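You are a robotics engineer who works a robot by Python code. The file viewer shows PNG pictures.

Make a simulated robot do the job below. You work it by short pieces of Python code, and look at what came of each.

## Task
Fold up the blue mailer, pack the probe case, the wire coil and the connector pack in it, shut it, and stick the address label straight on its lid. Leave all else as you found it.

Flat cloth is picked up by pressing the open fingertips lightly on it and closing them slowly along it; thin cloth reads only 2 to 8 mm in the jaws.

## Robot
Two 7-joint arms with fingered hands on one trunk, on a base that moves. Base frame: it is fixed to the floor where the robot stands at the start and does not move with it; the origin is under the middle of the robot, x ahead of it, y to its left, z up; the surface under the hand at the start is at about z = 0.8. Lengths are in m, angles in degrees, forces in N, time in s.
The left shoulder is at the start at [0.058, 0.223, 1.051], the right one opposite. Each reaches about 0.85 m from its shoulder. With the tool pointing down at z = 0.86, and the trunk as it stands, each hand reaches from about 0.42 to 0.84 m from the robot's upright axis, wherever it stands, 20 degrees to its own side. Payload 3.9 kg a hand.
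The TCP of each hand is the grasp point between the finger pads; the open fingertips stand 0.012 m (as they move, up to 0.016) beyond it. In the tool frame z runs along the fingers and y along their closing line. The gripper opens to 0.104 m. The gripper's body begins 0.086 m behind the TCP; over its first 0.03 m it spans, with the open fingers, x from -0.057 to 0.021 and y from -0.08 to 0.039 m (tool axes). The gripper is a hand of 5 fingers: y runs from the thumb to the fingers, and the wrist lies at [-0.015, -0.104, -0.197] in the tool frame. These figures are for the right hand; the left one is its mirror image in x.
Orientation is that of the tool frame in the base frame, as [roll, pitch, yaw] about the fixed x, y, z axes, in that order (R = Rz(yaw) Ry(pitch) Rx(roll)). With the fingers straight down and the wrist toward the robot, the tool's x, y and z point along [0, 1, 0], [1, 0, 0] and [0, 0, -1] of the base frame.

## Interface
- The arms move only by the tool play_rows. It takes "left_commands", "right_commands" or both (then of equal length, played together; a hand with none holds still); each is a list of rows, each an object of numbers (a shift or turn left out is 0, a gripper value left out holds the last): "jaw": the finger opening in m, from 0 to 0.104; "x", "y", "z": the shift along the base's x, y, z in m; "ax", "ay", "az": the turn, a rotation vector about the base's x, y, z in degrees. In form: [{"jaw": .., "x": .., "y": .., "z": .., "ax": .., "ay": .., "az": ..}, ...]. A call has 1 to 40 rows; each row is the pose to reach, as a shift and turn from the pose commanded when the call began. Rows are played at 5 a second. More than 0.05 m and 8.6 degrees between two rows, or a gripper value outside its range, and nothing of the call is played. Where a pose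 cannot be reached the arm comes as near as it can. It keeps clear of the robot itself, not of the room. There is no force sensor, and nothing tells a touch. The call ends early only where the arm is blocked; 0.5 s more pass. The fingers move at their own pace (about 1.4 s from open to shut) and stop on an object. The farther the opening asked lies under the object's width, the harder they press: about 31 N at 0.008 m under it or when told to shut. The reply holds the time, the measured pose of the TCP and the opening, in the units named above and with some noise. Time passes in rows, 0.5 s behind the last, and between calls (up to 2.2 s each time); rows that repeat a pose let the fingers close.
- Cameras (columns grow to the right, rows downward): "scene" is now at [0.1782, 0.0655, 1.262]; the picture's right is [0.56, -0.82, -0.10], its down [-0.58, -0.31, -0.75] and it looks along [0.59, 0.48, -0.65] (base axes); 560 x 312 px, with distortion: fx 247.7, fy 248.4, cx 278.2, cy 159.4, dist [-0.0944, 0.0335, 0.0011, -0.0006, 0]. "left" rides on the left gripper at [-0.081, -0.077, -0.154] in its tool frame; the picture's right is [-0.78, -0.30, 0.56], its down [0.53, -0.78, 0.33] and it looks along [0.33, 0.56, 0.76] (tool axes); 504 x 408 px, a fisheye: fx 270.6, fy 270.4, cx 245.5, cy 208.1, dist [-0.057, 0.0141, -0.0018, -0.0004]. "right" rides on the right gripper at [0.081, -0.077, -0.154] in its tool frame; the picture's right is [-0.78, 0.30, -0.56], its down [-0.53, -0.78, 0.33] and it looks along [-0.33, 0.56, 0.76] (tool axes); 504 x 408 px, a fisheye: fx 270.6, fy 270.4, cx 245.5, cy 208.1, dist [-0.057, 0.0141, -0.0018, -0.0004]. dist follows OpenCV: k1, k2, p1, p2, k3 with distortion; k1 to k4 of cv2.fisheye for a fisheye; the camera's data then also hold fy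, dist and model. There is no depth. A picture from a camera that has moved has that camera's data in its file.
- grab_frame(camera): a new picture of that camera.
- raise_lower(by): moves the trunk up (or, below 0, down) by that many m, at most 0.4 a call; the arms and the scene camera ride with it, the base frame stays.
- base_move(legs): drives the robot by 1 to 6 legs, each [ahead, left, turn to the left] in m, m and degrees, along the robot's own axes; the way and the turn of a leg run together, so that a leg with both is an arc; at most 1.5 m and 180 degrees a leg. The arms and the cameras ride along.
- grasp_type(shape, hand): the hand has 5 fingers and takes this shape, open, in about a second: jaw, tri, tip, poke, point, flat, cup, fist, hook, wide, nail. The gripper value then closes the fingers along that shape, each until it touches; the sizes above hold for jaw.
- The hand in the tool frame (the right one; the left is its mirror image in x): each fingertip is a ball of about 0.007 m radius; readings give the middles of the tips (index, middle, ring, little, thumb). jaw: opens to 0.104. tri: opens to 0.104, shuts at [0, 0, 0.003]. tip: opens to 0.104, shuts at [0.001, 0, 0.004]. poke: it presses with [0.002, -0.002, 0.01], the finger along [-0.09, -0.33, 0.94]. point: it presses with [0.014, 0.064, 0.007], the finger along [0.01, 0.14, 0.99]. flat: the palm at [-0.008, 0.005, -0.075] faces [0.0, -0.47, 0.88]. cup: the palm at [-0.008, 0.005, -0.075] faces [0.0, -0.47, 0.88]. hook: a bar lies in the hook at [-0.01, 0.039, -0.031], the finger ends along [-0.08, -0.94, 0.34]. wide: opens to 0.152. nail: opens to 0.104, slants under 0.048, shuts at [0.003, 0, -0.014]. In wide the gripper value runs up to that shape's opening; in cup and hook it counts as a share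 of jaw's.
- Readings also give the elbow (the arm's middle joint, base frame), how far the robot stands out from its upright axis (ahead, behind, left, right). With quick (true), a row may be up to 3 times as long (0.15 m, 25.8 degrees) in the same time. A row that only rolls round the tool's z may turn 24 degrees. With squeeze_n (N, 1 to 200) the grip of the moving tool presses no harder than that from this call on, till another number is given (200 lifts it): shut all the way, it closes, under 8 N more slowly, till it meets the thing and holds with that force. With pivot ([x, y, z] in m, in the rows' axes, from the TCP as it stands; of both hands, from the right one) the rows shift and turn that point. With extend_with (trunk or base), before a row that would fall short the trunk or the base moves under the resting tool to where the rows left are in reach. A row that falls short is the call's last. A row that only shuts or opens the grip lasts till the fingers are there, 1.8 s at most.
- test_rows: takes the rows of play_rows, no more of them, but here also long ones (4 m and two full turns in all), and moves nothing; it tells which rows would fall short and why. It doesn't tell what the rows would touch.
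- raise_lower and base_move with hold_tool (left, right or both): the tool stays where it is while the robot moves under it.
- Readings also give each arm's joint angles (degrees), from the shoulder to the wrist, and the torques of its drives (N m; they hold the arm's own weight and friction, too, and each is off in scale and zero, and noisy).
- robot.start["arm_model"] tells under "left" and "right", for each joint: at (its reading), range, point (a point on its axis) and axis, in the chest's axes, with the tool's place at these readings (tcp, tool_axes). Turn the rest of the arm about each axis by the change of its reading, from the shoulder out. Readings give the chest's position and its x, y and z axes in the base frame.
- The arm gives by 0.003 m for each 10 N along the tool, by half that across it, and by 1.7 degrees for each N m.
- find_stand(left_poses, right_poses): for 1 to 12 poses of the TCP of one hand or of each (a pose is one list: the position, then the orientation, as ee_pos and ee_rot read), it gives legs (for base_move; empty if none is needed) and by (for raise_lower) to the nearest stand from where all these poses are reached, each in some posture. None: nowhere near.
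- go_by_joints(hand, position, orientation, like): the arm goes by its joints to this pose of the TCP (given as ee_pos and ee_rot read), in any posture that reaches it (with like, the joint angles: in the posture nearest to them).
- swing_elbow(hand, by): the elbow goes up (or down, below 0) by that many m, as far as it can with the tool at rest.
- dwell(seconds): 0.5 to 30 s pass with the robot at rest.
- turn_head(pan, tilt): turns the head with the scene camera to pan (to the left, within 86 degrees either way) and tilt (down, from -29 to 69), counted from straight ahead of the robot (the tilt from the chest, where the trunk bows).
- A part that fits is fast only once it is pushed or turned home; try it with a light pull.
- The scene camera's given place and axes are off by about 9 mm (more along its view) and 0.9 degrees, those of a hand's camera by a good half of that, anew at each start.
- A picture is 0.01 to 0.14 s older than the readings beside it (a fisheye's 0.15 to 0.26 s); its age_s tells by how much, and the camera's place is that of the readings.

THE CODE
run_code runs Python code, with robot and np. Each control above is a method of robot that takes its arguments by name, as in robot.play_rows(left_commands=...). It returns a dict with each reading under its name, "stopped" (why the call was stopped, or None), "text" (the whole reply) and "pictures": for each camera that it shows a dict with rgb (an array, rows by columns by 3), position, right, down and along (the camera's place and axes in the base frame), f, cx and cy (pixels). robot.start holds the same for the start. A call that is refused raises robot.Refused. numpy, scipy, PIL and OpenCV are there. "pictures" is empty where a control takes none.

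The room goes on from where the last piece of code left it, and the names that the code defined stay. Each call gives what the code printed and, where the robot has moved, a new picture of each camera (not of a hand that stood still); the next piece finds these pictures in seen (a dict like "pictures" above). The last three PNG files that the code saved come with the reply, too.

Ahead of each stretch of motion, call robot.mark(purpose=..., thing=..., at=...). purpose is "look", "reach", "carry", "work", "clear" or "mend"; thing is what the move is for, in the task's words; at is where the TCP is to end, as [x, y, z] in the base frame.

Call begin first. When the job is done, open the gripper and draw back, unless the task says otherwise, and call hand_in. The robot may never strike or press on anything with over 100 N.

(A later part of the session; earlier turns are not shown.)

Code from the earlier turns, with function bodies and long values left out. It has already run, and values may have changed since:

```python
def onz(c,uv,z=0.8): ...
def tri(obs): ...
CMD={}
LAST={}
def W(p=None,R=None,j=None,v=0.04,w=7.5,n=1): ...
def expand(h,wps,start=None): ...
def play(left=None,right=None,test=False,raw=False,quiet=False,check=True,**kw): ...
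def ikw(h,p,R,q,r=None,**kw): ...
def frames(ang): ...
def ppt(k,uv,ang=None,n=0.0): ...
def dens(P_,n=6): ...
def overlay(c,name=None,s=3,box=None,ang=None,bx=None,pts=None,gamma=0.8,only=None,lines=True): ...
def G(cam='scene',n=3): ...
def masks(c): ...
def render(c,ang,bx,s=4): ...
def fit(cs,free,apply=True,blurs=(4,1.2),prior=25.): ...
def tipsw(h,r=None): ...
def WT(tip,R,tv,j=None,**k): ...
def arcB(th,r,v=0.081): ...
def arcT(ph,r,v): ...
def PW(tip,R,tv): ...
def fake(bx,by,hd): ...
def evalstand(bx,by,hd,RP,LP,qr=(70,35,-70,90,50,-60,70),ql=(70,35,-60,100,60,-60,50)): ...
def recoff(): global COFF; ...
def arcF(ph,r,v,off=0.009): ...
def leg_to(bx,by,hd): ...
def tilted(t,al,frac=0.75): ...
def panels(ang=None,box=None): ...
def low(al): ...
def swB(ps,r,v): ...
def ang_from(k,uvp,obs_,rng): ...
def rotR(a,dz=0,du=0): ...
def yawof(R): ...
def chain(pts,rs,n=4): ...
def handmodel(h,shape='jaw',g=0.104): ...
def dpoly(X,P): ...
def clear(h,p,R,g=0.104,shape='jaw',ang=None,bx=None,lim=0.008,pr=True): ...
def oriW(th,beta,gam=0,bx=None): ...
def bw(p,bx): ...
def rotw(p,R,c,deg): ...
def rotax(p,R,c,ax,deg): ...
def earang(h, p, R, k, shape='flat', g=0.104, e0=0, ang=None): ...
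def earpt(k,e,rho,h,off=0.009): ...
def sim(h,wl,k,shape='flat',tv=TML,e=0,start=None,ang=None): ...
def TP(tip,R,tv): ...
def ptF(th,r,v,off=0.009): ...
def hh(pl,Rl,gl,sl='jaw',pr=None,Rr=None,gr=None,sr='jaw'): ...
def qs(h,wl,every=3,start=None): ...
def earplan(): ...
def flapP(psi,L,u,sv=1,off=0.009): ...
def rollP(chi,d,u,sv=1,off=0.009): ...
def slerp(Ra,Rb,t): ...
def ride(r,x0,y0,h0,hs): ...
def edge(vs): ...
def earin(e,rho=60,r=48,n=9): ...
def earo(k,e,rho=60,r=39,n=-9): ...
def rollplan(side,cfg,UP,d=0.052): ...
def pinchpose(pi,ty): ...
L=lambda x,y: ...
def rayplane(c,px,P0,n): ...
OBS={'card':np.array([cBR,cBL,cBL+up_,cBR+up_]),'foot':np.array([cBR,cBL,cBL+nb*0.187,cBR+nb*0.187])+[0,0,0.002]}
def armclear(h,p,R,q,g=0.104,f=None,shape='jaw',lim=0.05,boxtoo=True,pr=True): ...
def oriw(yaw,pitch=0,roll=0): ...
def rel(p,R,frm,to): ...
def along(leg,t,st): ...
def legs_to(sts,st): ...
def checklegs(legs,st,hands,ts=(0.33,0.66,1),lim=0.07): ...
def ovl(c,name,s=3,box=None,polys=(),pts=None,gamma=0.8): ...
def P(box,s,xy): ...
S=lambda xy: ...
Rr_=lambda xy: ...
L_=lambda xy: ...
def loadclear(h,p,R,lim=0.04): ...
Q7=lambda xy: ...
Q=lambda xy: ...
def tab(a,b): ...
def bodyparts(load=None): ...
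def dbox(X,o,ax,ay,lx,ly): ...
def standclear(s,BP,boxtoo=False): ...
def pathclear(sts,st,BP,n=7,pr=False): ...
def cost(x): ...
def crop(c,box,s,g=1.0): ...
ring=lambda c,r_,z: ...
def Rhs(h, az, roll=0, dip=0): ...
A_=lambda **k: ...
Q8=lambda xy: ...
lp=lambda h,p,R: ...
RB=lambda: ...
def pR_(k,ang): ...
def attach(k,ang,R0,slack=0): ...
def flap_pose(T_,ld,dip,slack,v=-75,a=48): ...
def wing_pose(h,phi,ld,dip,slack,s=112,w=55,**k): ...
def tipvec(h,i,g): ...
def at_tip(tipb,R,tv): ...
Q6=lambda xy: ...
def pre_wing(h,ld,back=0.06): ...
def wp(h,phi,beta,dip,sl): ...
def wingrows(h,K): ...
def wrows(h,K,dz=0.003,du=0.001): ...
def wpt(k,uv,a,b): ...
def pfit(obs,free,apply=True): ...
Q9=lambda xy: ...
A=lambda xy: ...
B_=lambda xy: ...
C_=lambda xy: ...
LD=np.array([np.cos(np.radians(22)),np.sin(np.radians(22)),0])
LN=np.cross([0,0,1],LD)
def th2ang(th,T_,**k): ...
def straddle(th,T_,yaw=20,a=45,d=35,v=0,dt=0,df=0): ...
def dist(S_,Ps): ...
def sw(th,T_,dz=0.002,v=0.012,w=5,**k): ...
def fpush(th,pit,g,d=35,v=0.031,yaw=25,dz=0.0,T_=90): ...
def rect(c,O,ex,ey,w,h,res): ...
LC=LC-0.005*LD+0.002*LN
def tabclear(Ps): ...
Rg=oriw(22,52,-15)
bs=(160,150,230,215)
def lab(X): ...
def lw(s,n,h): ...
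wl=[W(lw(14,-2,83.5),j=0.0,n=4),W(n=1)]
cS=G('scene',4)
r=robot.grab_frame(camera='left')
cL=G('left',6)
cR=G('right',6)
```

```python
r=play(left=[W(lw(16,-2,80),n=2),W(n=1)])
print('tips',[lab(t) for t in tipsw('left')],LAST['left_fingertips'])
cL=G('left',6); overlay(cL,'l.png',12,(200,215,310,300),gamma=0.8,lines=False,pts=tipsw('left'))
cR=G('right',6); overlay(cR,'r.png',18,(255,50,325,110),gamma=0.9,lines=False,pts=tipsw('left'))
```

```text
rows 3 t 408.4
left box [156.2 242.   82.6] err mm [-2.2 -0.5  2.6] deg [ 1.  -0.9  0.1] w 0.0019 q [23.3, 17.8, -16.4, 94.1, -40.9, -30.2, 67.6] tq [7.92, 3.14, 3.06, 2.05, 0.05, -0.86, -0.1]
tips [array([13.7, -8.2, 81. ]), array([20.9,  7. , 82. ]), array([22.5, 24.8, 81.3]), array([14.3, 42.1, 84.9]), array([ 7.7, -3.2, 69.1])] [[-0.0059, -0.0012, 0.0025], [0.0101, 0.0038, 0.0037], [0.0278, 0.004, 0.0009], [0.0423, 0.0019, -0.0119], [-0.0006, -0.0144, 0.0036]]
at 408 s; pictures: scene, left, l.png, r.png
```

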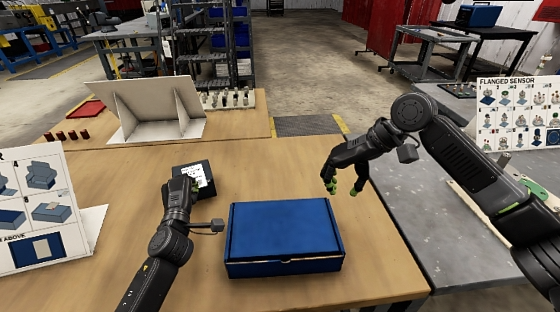

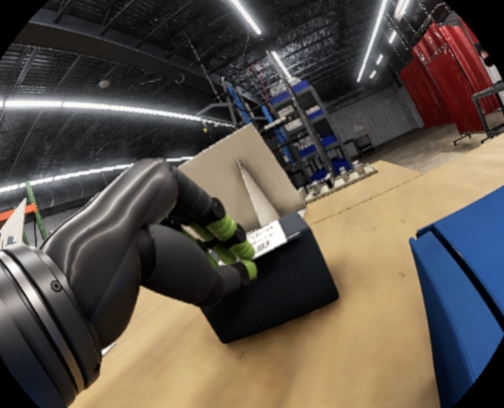

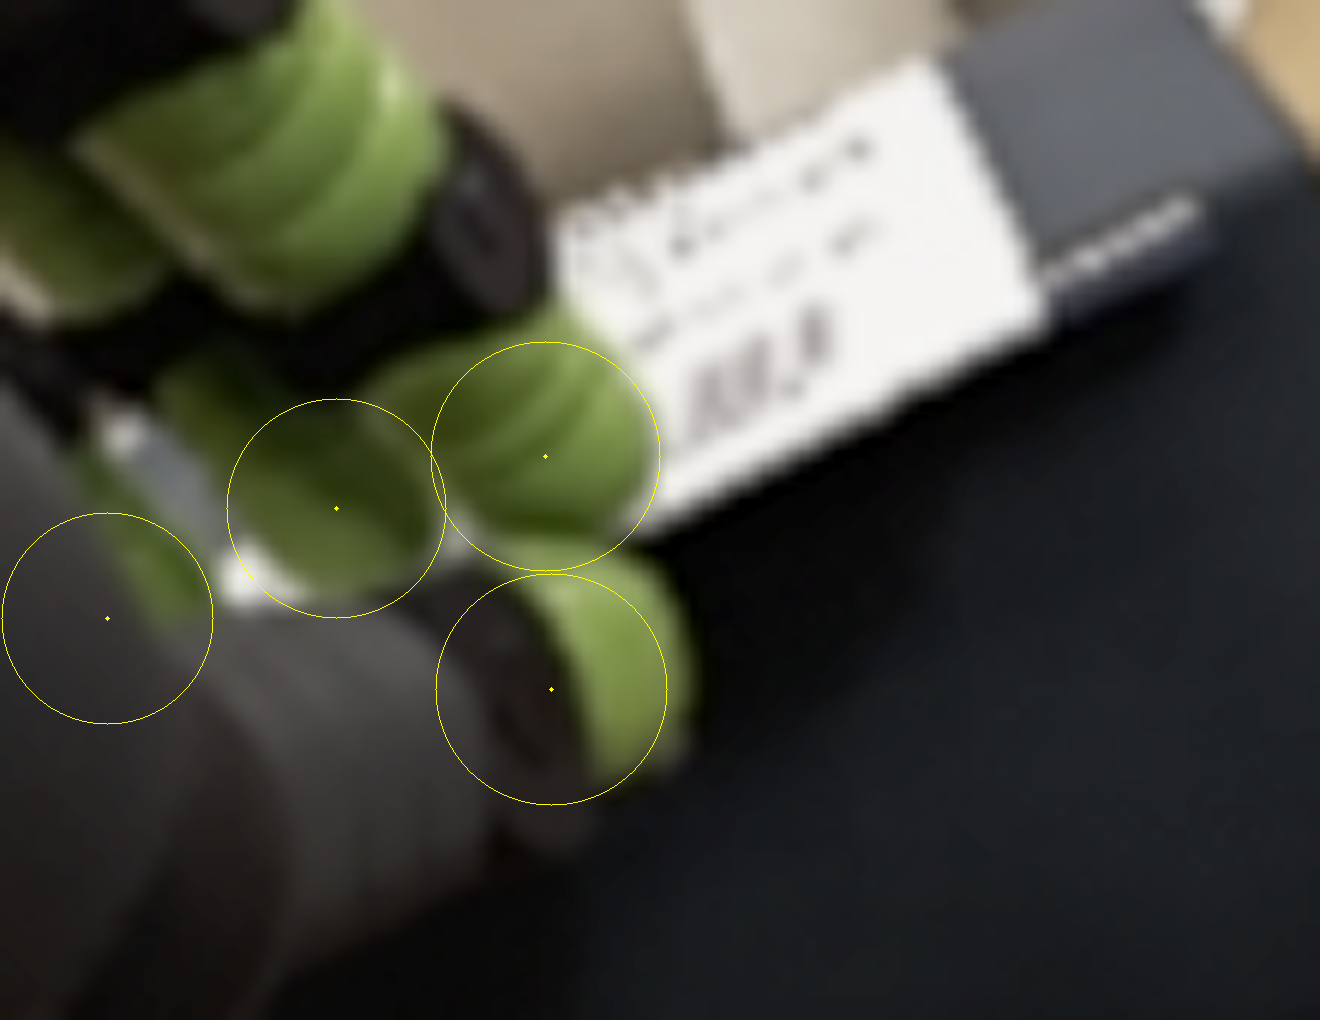

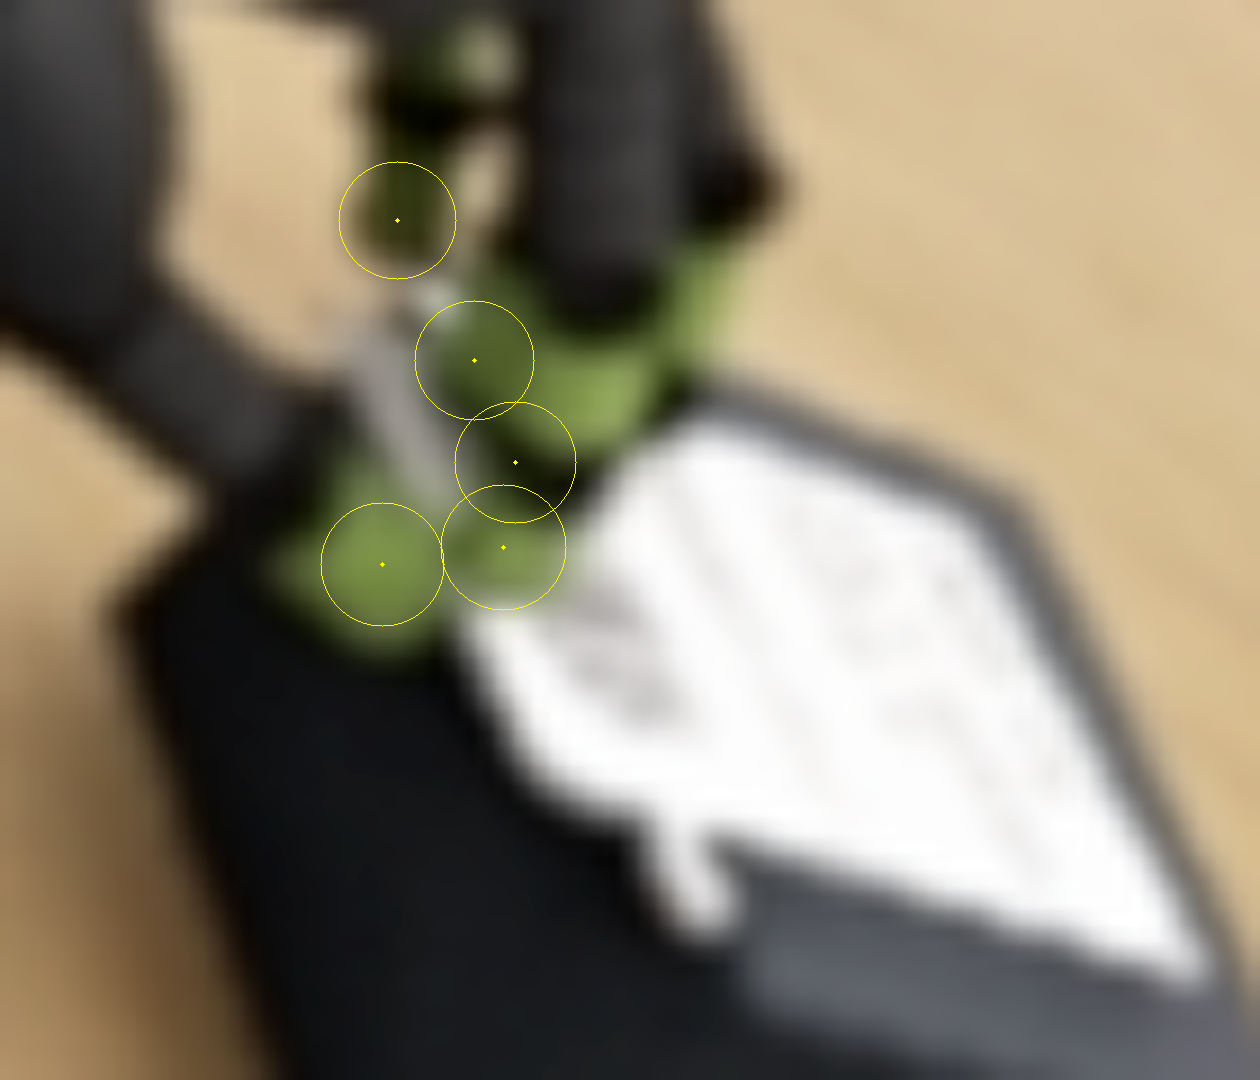

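```python
b1=(200,215,310,300); b2=(255,50,325,110)
for k,o in {'nearR':[(cL,P(b1,12,(1050,325))),(cR,P(b2,18,(535,775)))],'farR':[(cL,P(b1,12,(940,55))),(cR,P(b2,18,(1212,990)))],'barR':[(cL,P(b1,12,(1205,222))),(cR,P(b2,18,(712,928)))]}.items():
    X,e=tri(o); print(k,lab(X),np.round(e,4))
print('nearL',lab(np.ravel(onz(cR,P(b2,18,(335,325)),0.875))),'farL',lab(np.ravel(onz(cR,P(b2,18,(985,510)),0.876))))
cS=G('scene',6); ovl(cS,'s.png',16,bs,[OBS['label']],gamma=0.7)
cL=G('left',10); overlay(cL,'l.png',20,(205,235,275,285),gamma=0.7,lines=False)
```

```text
nearR [  9.9 -39.1  76.2] [0. 0.]
farR [128.2 -35.4  76.2] [0.0001 0.0001]
barR [ 35.9 -50.1  71.9] [0.0001 0.0001]
nearL [ 8.7 30.7 75. ] farL [127.   44.8  76. ]
at 408 s; pictures: s.png, l.png
```

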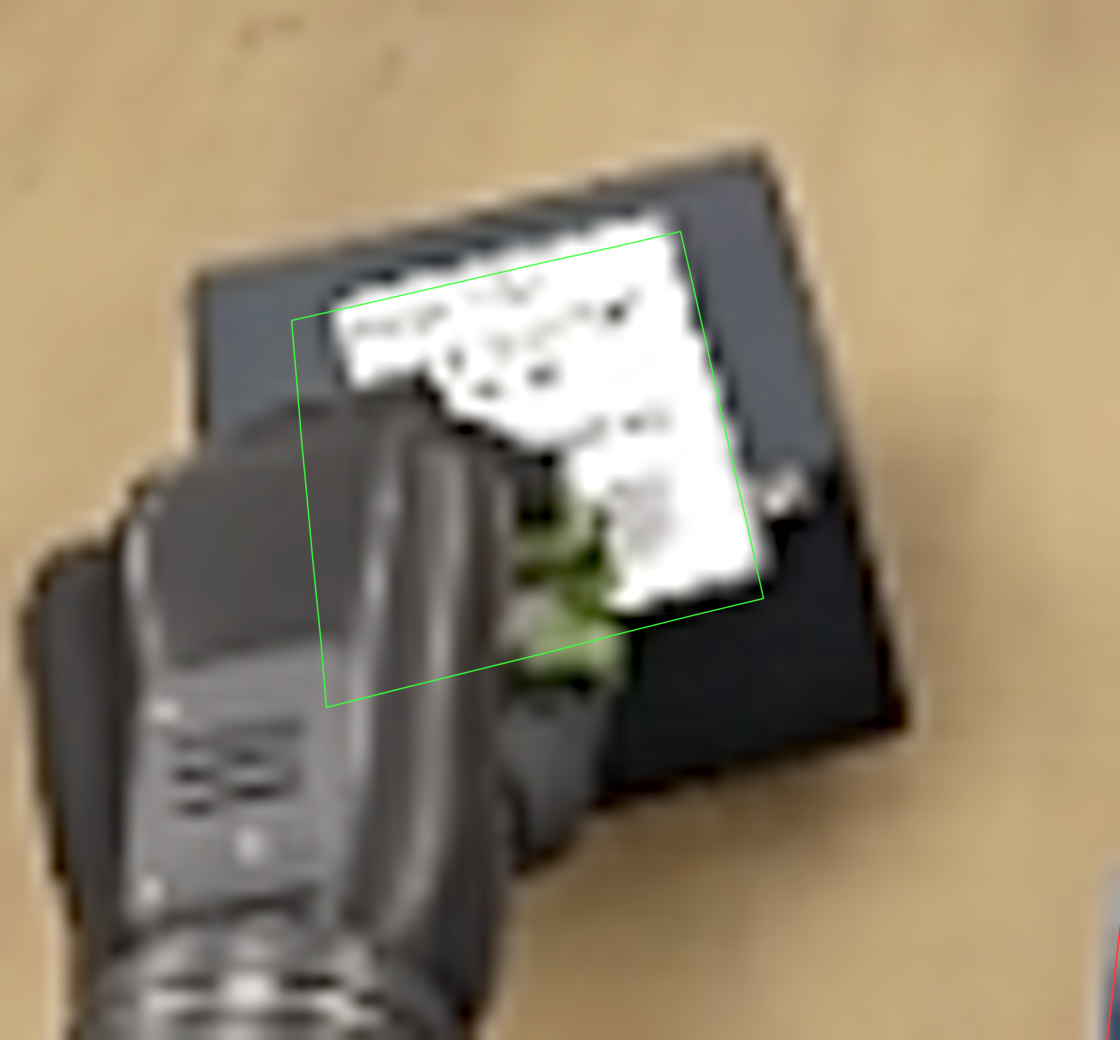

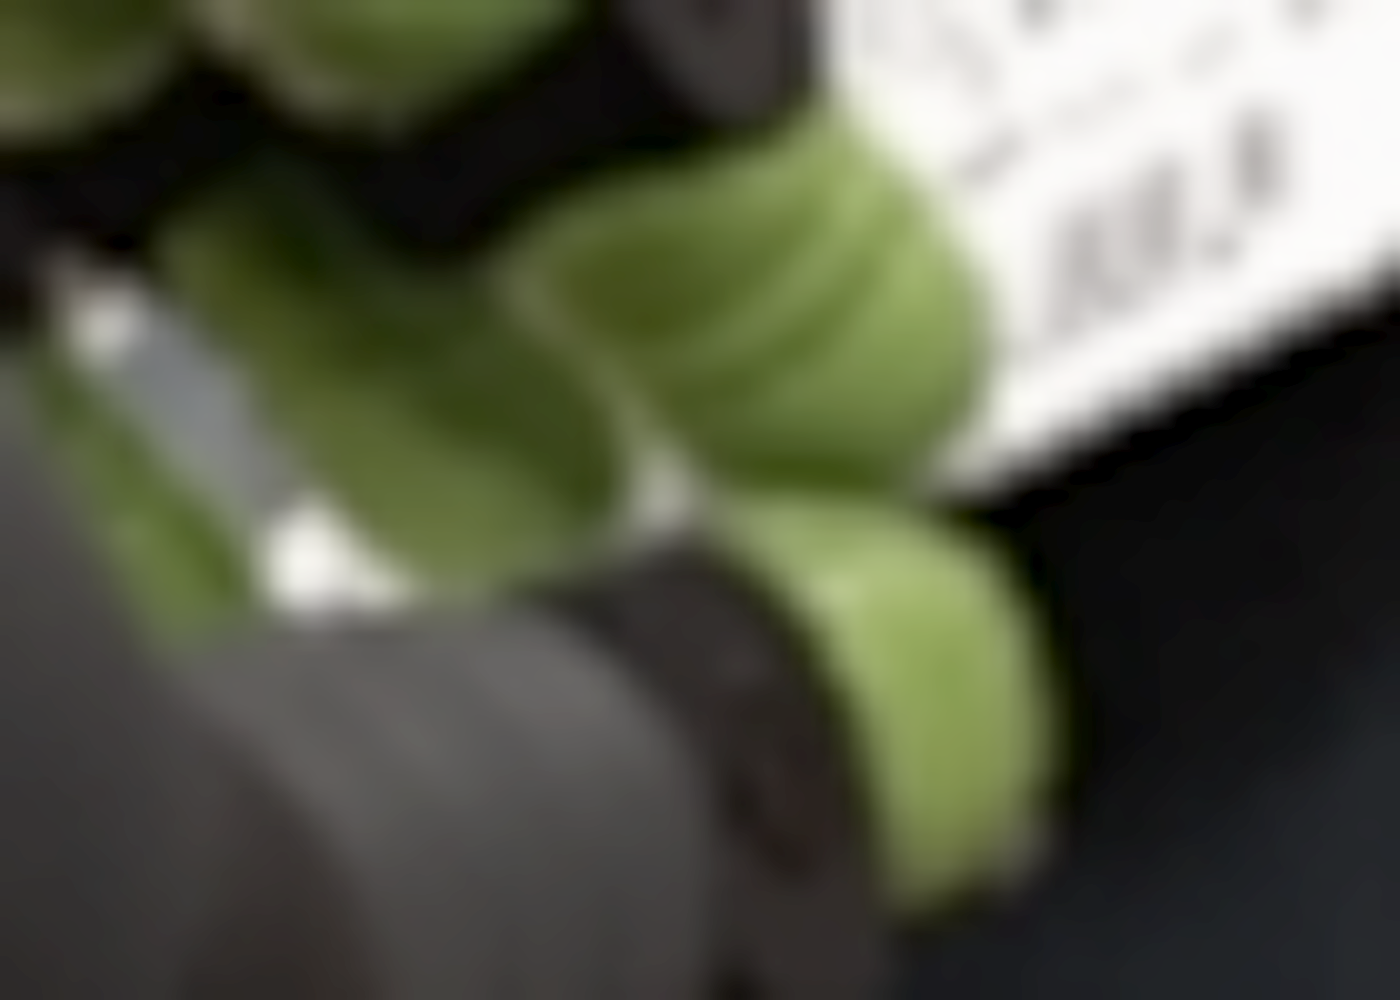

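```python
robot.mark(purpose='mend',thing='address label (deeper pinch)',at=[float(x) for x in lw(24,-2,78.5)])
r=play(left=[W(lw(16,-2,80.5),j=0.022,n=1),W(lw(24.5,-2,78),n=2)])
print('tips',[lab(t) for t in tipsw('left')],LAST['left_fingertips'])
cL=G('left',6); ovl(cL,'l.png',10,(190,205,320,305),[OBS['label']],gamma=0.8,pts=tipsw('left'))
cR=G('right',6); ovl(cR,'r.png',18,b2,[OBS['label']],gamma=0.9,pts=tipsw('left'))
cS=G('scene',6); ovl(cS,'s.png',16,bs,[OBS['label']],gamma=0.7)
```

```text
rows 3 t 410.1
left box [164.4 244.6  78.9] err mm [-2.1 -0.5  0.9] deg [-0.2 -0.5  0.1] w 0.0234 q [24.2, 17.4, -16.1, 92.2, -40.6, -29.3, 68.3] tq [12.06, 3.85, 3.08, 6.67, -0.37, 0.68, -0.06]
tips [array([34.9, -7.9, 92.1]), array([39. ,  8.4, 88.8]), array([39.5, 24.5, 89.6]), array([34.2, 41.8, 94.4]), array([13. , -2.4, 62.7])] [[-0.0054, 0.0181, 0.0035], [0.0117, 0.0181, 0.0043], [0.0272, 0.0191, 0.0], [0.042, 0.0198, -0.0114], [0.0002, -0.0185, 0.0025]]
at 410 s; pictures: scene, left, l.png, r.png, s.png
```

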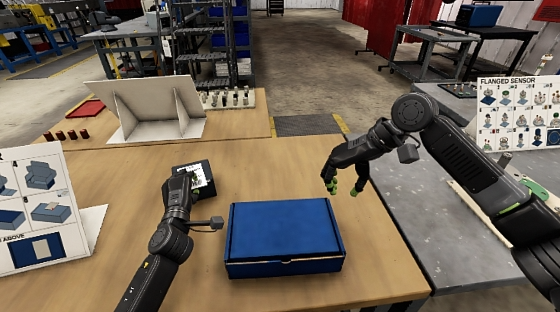

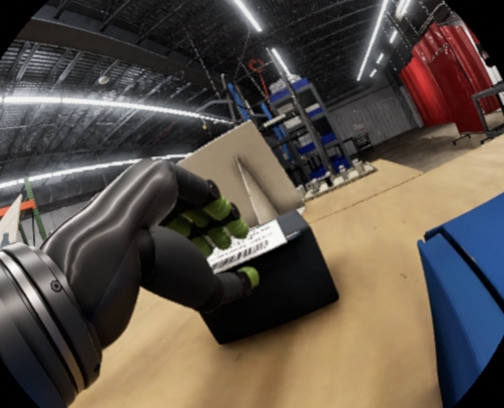

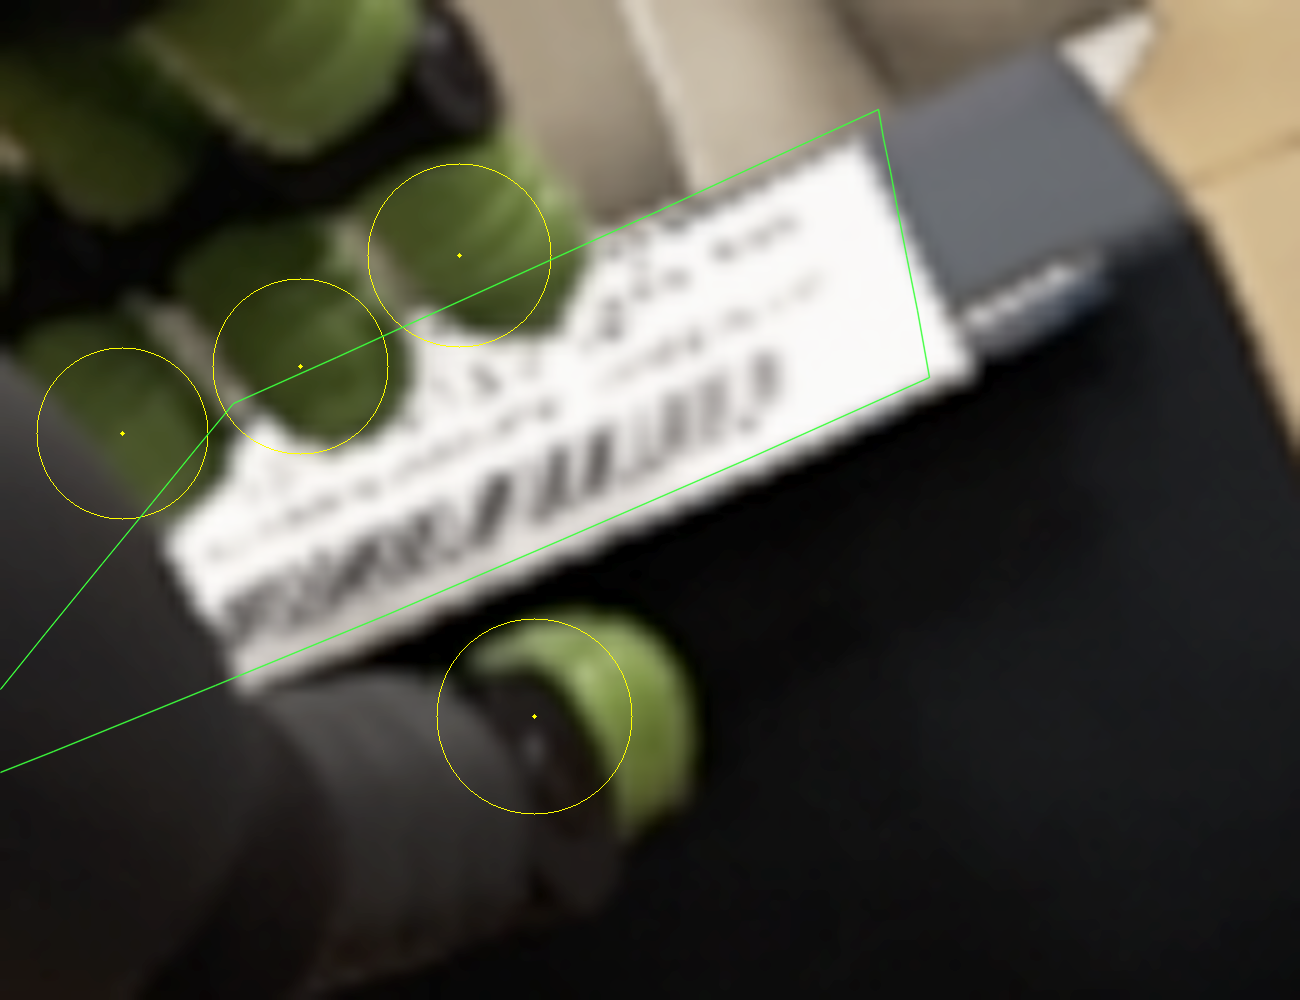

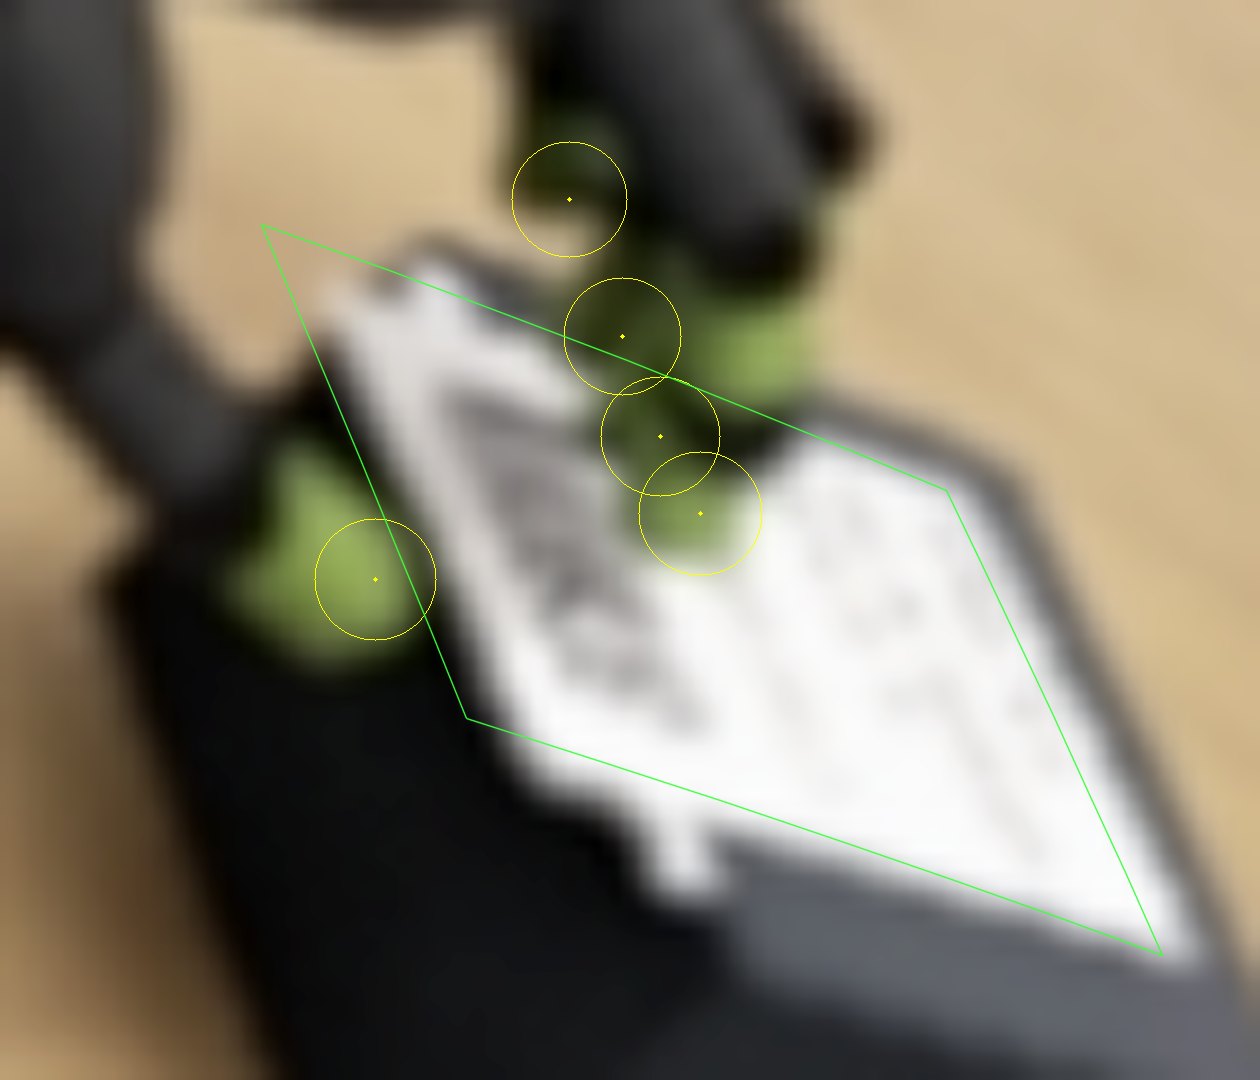

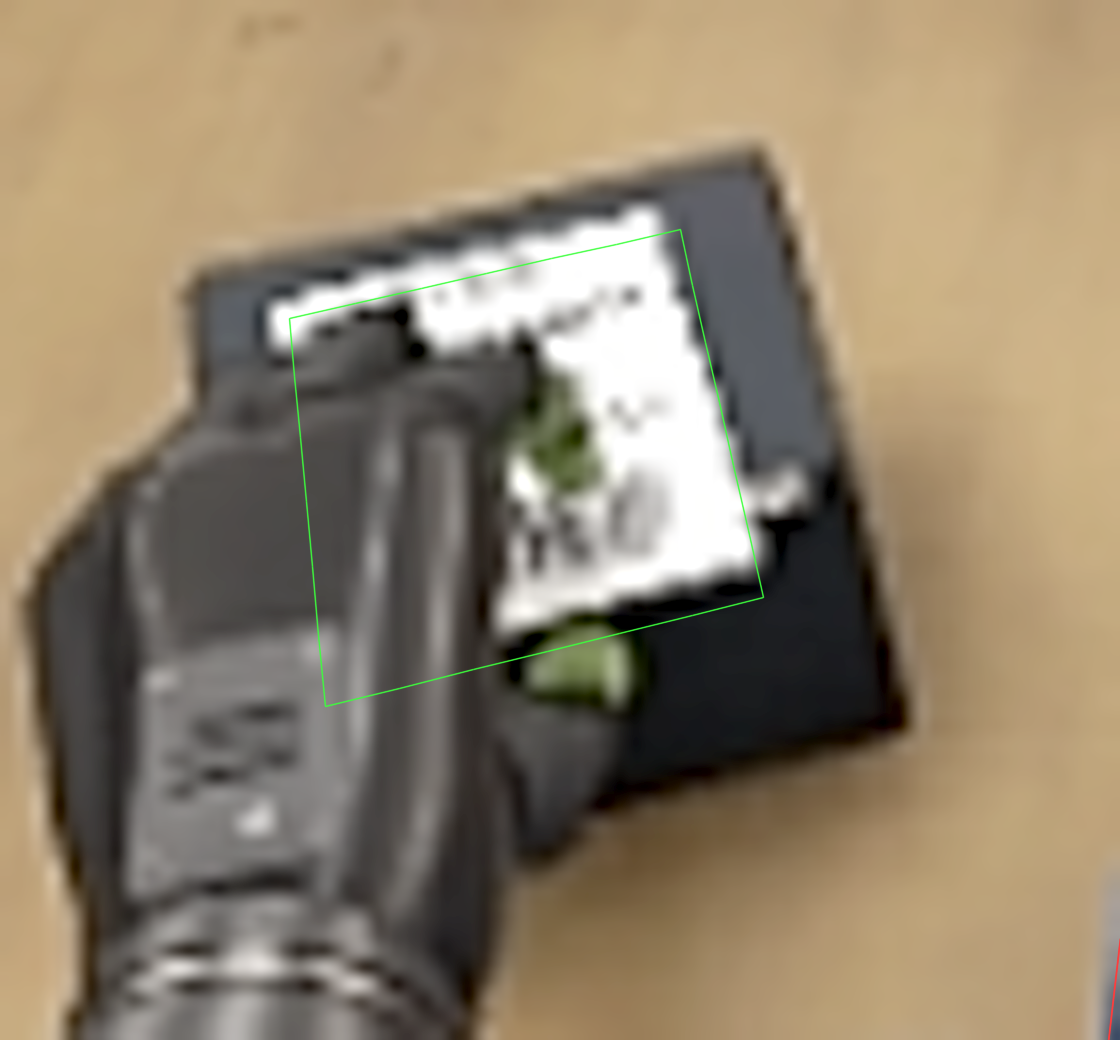

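```python
b3=(190,205,320,305)
T3={}
for k,o in {'nearR':[(cL,P(b3,10,(975,378))),(cR,P(b2,18,(535,790))),(cS,P(bs,16,(762,562)))],'farR':[(cL,P(b3,10,(862,135))),(cR,P(b2,18,(1208,975))),(cS,P(bs,16,(657,207)))],'farL':[(cR,P(b2,18,(975,490))),(cS,P(bs,16,(268,302)))],'barR':[(cL,P(b3,10,(1100,278))),(cR,P(b2,18,(690,900))),(cS,P(bs,16,(806,490)))]}.items():
    X,e=tri(o); T3[k]=X; print(k,lab(X),np.round(e,4))
print('nearL',lab(np.ravel(onz(cR,P(b2,18,(318,290)),0.875))))
def pinch_pose(phi,g,D=12,far=(127,76),n=-1,R=Rg,L=118):
    ph=np.radians(phi); s=far[0]-(L-D)*np.cos(ph)-7.5*np.sin(ph); h=far[1]+(L-D)*np.sin(ph)-7.5*np.cos(ph)
    return lw(s,n,h)-R@tipvec('left',4,g)
for phi,g in ((-2,0.02),(4,0.016),(10,0.013),(16,0.011),(22,0.009),(28,0.0)):
    p=pinch_pose(phi,g); print(phi,lab(p),[lab(p+Rg@tipvec('left',i,g)).tolist() for i in (0,1,4)])
```

```text
nearR [ 14.8 -39.9  71.9] [0.0005 0.0008 0.0008]
farR [131.1 -34.9  73.2] [0.0003 0.0003 0.0001]
farL [124.3  42.5  76.3] [0. 0.]
barR [ 33.5 -50.5  71. ] [0.0011 0.0006 0.0005]
nearL [ 7.6 32.3 75. ]
-2 [30.9 -0.5 80.2] [[42.4, -7.1, 92.7], [46.6, 9.1, 89.4], [21.3, -1.0, 64.8]]
4 [29.1 -0.5 89.7] [[39.4, -7.1, 100.7], [43.6, 9.1, 97.4], [20.7, -1.0, 75.9]]
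10 [28.7 -0.5 99.6] [[38.1, -7.1, 109.4], [42.3, 9.1, 106.1], [21.3, -1.0, 87.0]]
16 [ 29.8  -0.5 109.8] [[38.6, -7.1, 118.9], [42.8, 9.1, 115.6], [23.0, -1.0, 98.0]]
22 [ 32.1  -0.5 119.8] [[40.2, -7.1, 128.0], [44.5, 9.1, 124.7], [25.9, -1.0, 108.8]]
28 [ 33.3  -0.5 126.6] [[38.7, -7.1, 131.3], [42.9, 9.1, 128.0], [29.9, -1.0, 119.1]]
at 410 s; pictures: none, as the robot has not moved
```

```python
wl=[W(lw(30.5,-0.5,78.5),j=0.022,n=1)]+[W(pinch_pose(phi,g),j=g,n=n) for phi,g,n in ((4,0.017,2),(10,0.013,1),(16,0.010,1),(21,0.007,1))]
robot.mark(purpose='reach',thing='address label',at=[float(x) for x in wl[-1]['p']])
r=play(left=wl)
print('tips',[lab(t) for t in tipsw('left')],LAST['left_fingertips'])
b3=(180,195,330,315); b2=(245,30,335,115)
cL=G('left',6); ovl(cL,'l.png',9,b3,[],gamma=0.8,pts=tipsw('left'))
cR=G('right',6); ovl(cR,'r.png',14,b2,[],gamma=0.9,pts=tipsw('left'))
cS=G('scene',6); ovl(cS,'s.png',16,bs,[],gamma=0.7)
```

```text
rows 6 t 411.8
left box [171.2 246.8 119. ] err mm [-1.  -1.7  1.8] deg [ 0.1 -0.4 -0.1] w 0.0061 q [28.0, 21.0, -18.2, 95.7, -32.2, -34.6, 63.4] tq [13.09, 3.83, 2.78, 6.32, -0.45, 0.68, -0.12]
tips [array([ 38.4,  -8.6, 126.1]), array([ 41. ,   7.1, 123.2]), array([ 41.7,  24.7, 123.1]), array([ 36.5,  42. , 129.5]), array([ 26.5,  -2.1, 109. ])] [[-0.0058, 0.0111, 0.0044], [0.0104, 0.0104, 0.004], [0.0275, 0.0107, 0.0001], [0.0421, 0.0126, -0.0122], [0.0007, -0.0097, 0.0037]]
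at 412 s; pictures: scene, left, l.png, r.png, s.png
```

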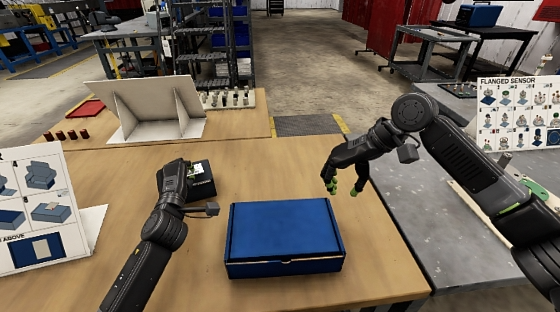

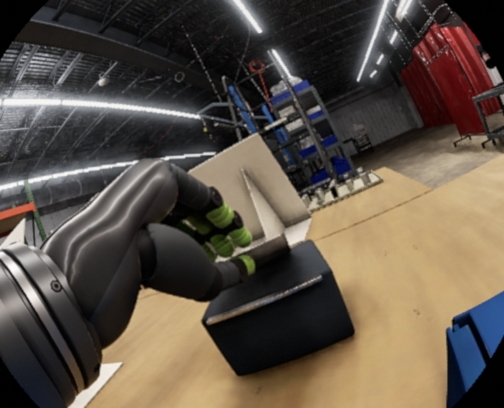

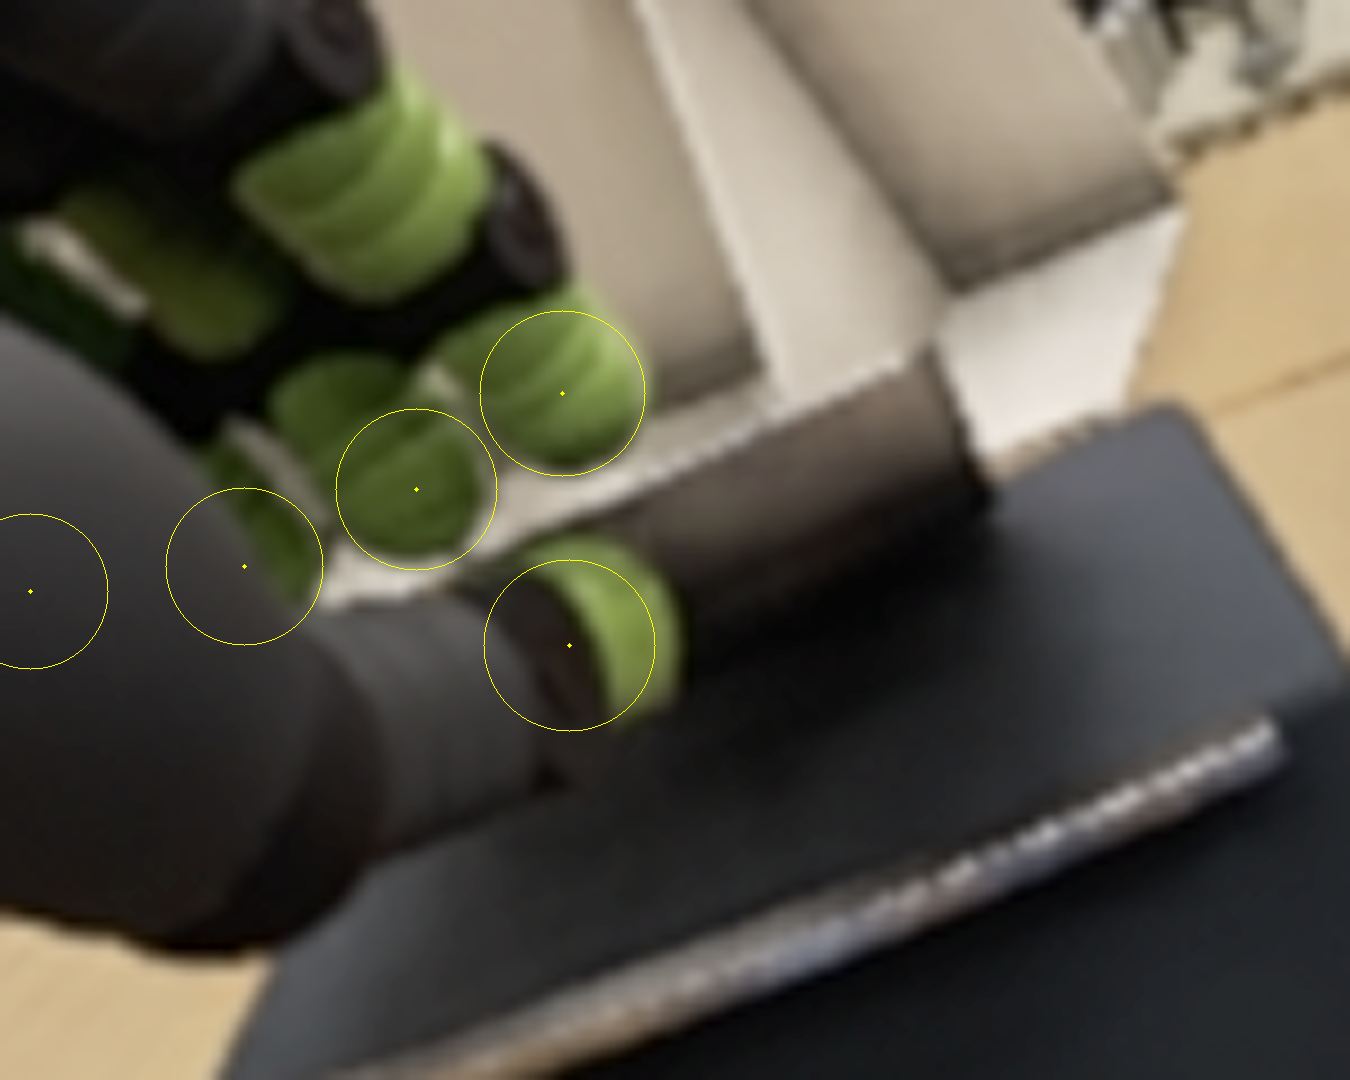

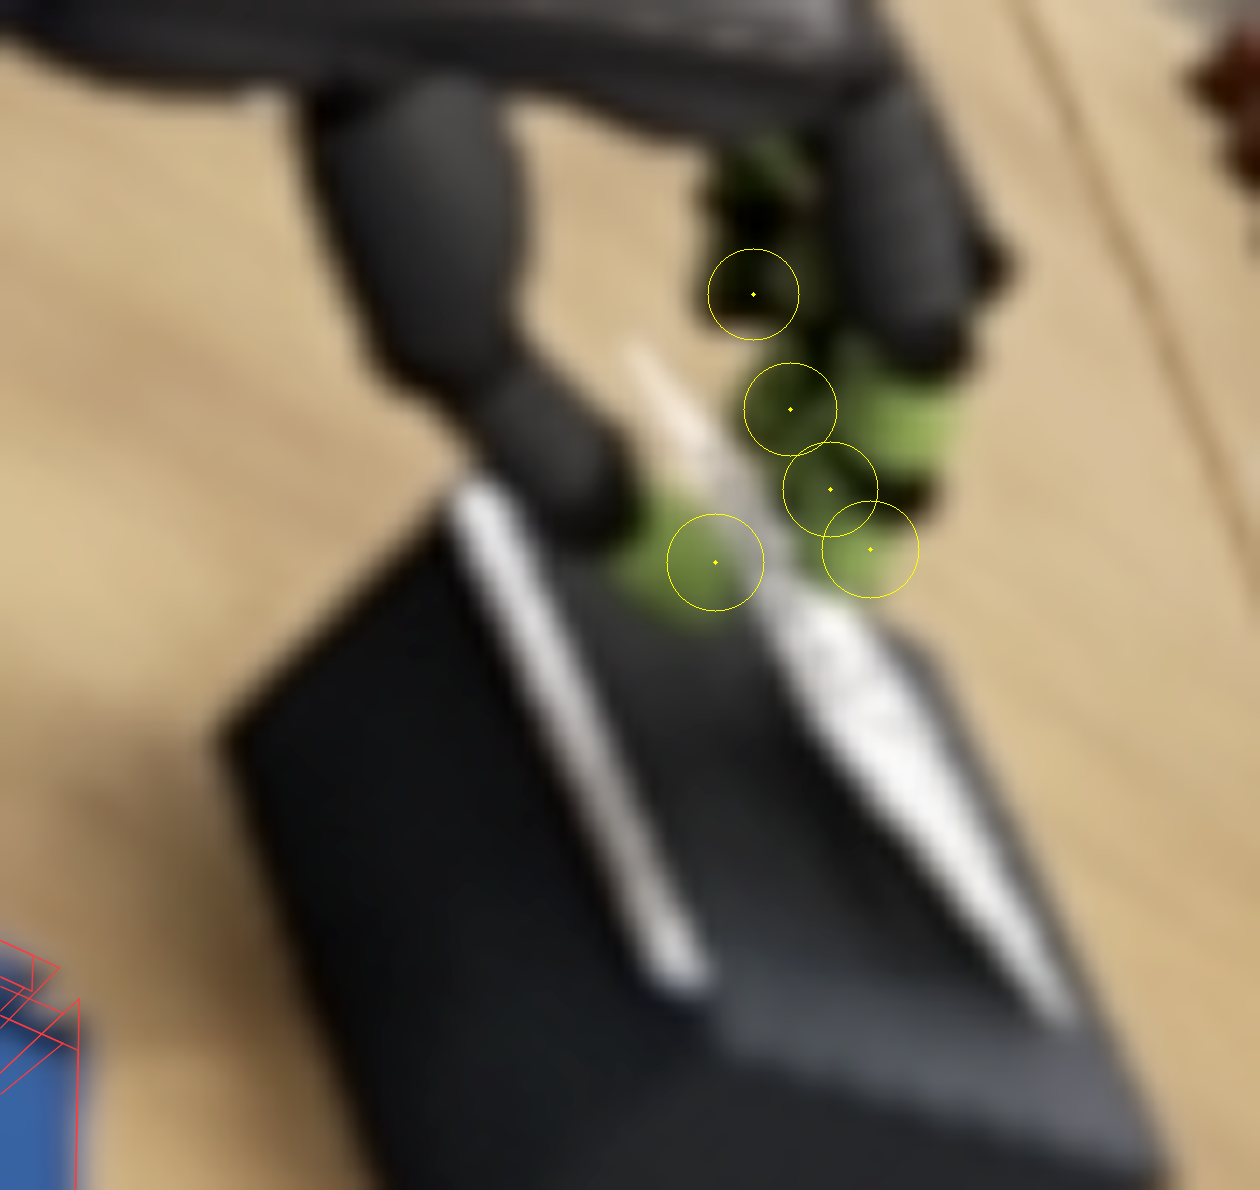

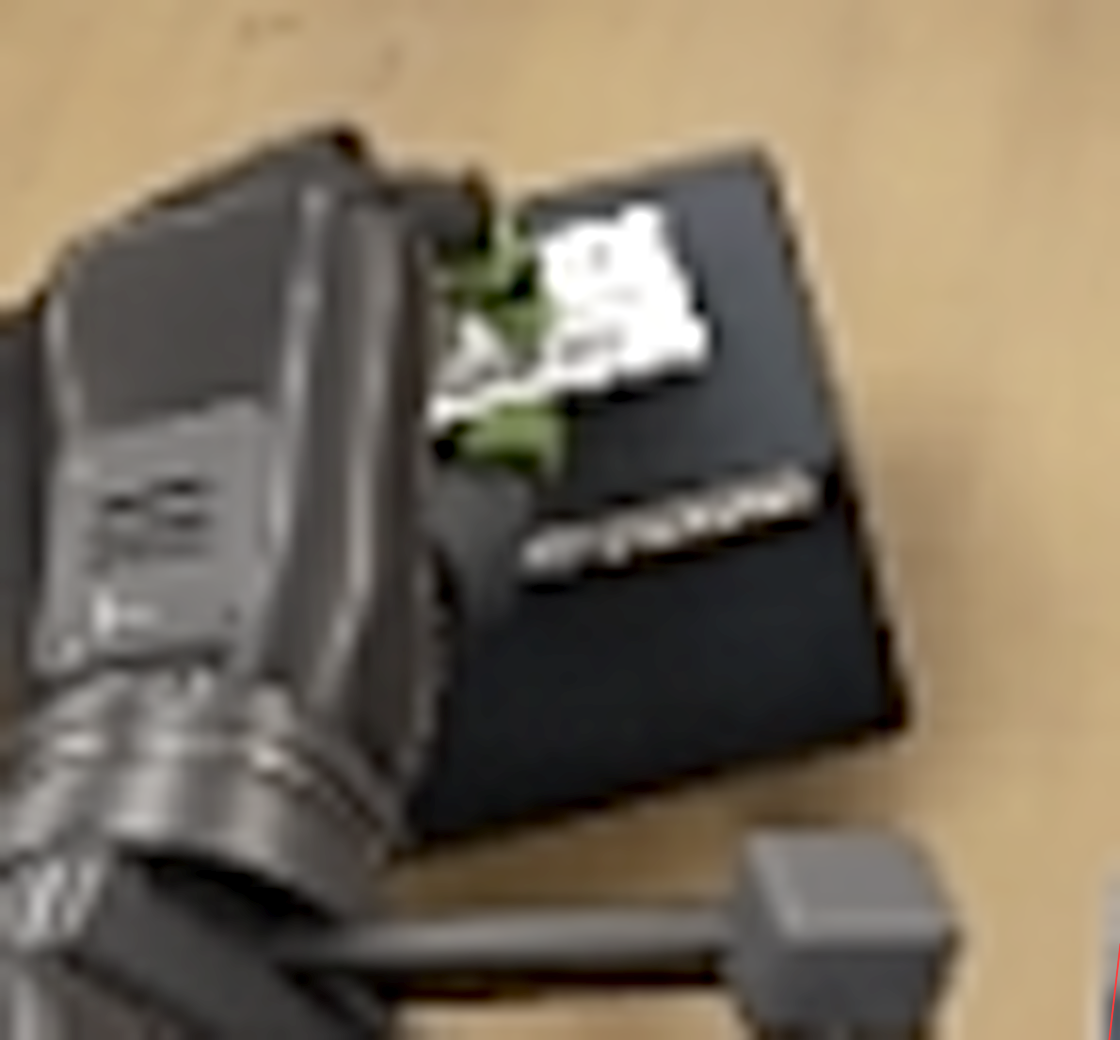

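```python
T4={}
for k,o in {'nearR':[(cL,P(b3,9,(930,343))),(cR,P(b2,14,(812,728))),(cS,P(bs,16,(712,358)))],'farR':[(cL,P(b3,9,(998,512))),(cR,P(b2,14,(1075,1032))),(cS,P(bs,16,(660,205)))],'barR':[(cL,P(b3,9,(1275,742))),(cR,P(b2,14,(682,985))),(cS,P(bs,16,(806,490)))]}.items():
    X,e=tri(o); T4[k]=X; print(k,lab(X),np.round(e,4))
d=T4['farR']-T4['nearR']; print('len',np.linalg.norm(d),'slope',np.degrees(np.arcsin(d[2]/np.linalg.norm(d))),'yaw',np.degrees(np.arctan2(d[1],d[0])))
print('nearL',lab(np.ravel(onz(cR,P(b2,14,(628,340)),T4['nearR'][2]))))
d/=np.linalg.norm(d); print('depth of tips',[round(float((t-T4['nearR'])@d*1000),1) for t in tipsw('left')])
```

```text
nearR [ 20.3 -39.8 117.9] [0.0031 0.0028 0.0009]
farR [128.6 -34.3  74.4] [0.0014 0.0014 0.0013]
barR [ 33.1 -50.7  72.1] [0.0013 0.0012 0.0006]
len 0.11687659296764599 slope -21.816443044020776 yaw 24.896739052943655
nearL [ 17.2  33.  117.9]
depth of tips [15.2, 19.4, 21.0, 14.5, 10.8]
at 412 s; pictures: none, as the robot has not moved
```

```python
pt=CMD['left'][0]+Rg@tipvec('left',4,0.007)
Rg2=oriw(22,67,-15)
p1=pt-Rg2@tipvec('left',4,0.007)+[0,0,-0.001]
wl=[W(p1,Rg2,0.007,w=5),W(p1-Rg2[:,1]*0.002,j=0.0,n=1),W(n=2)]
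q=armclear('left',p1,Rg2,np.array(LAST['left_joint angles']),0.007,lim=0.04); print(tabclear(ikw('left',p1,Rg2,q)[3]))
r=play(left=wl,squeeze_n=10)
print('tips',[lab(t) for t in tipsw('left')],LAST['left_fingertips'])
cL=G('left',6); ovl(cL,'l.png',9,b3,[],gamma=0.8,pts=tipsw('left'))
cR=G('right',6); ovl(cR,'r.png',14,b2,[],gamma=0.9,pts=tipsw('left'))
cS=G('scene',6); ovl(cS,'s.png',16,bs,[],gamma=0.7)
```

```text
left [ 28.  28. -30.  90. -70. -36. 104.] e0.000 elbow [0.07 0.42 0.87] {'index': ('disp0', 0.035), 'middle': ('dispT', 0.032), 'ring': ('dispT', 0.032), 'little': ('dispT', 0.037), 'thumb': ('dispT', 0.016), 'cam': ('sL', 0.02)}
0.036
rows 6 t 413.7
left box [166.6 245.2 115.7] err mm [-2.2 -2.2  0.2] deg [-0.  -0.8  0. ] w 0.0 q [22.0, 8.4, -6.2, 89.0, -87.2, -14.6, 99.6] tq [12.08, 2.42, 0.89, 7.33, -0.15, -0.15, -0.12]
tips [array([ 29. ,  -9. , 119.6]), array([ 31.7,   7.8, 118.1]), array([ 33.1,  24.9, 114.4]), array([ 24.5,  43.1, 116.1]), array([ 24.8,  -2.6, 109.4])] [[-0.0062, 0.0053, 0.0044], [0.0109, 0.005, 0.003], [0.0281, 0.0022, 0.0011], [0.0434, 0.0006, -0.0119], [0.0001, -0.0057, 0.0027]]
at 414 s; pictures: scene, left, l.png, r.png, s.png
```

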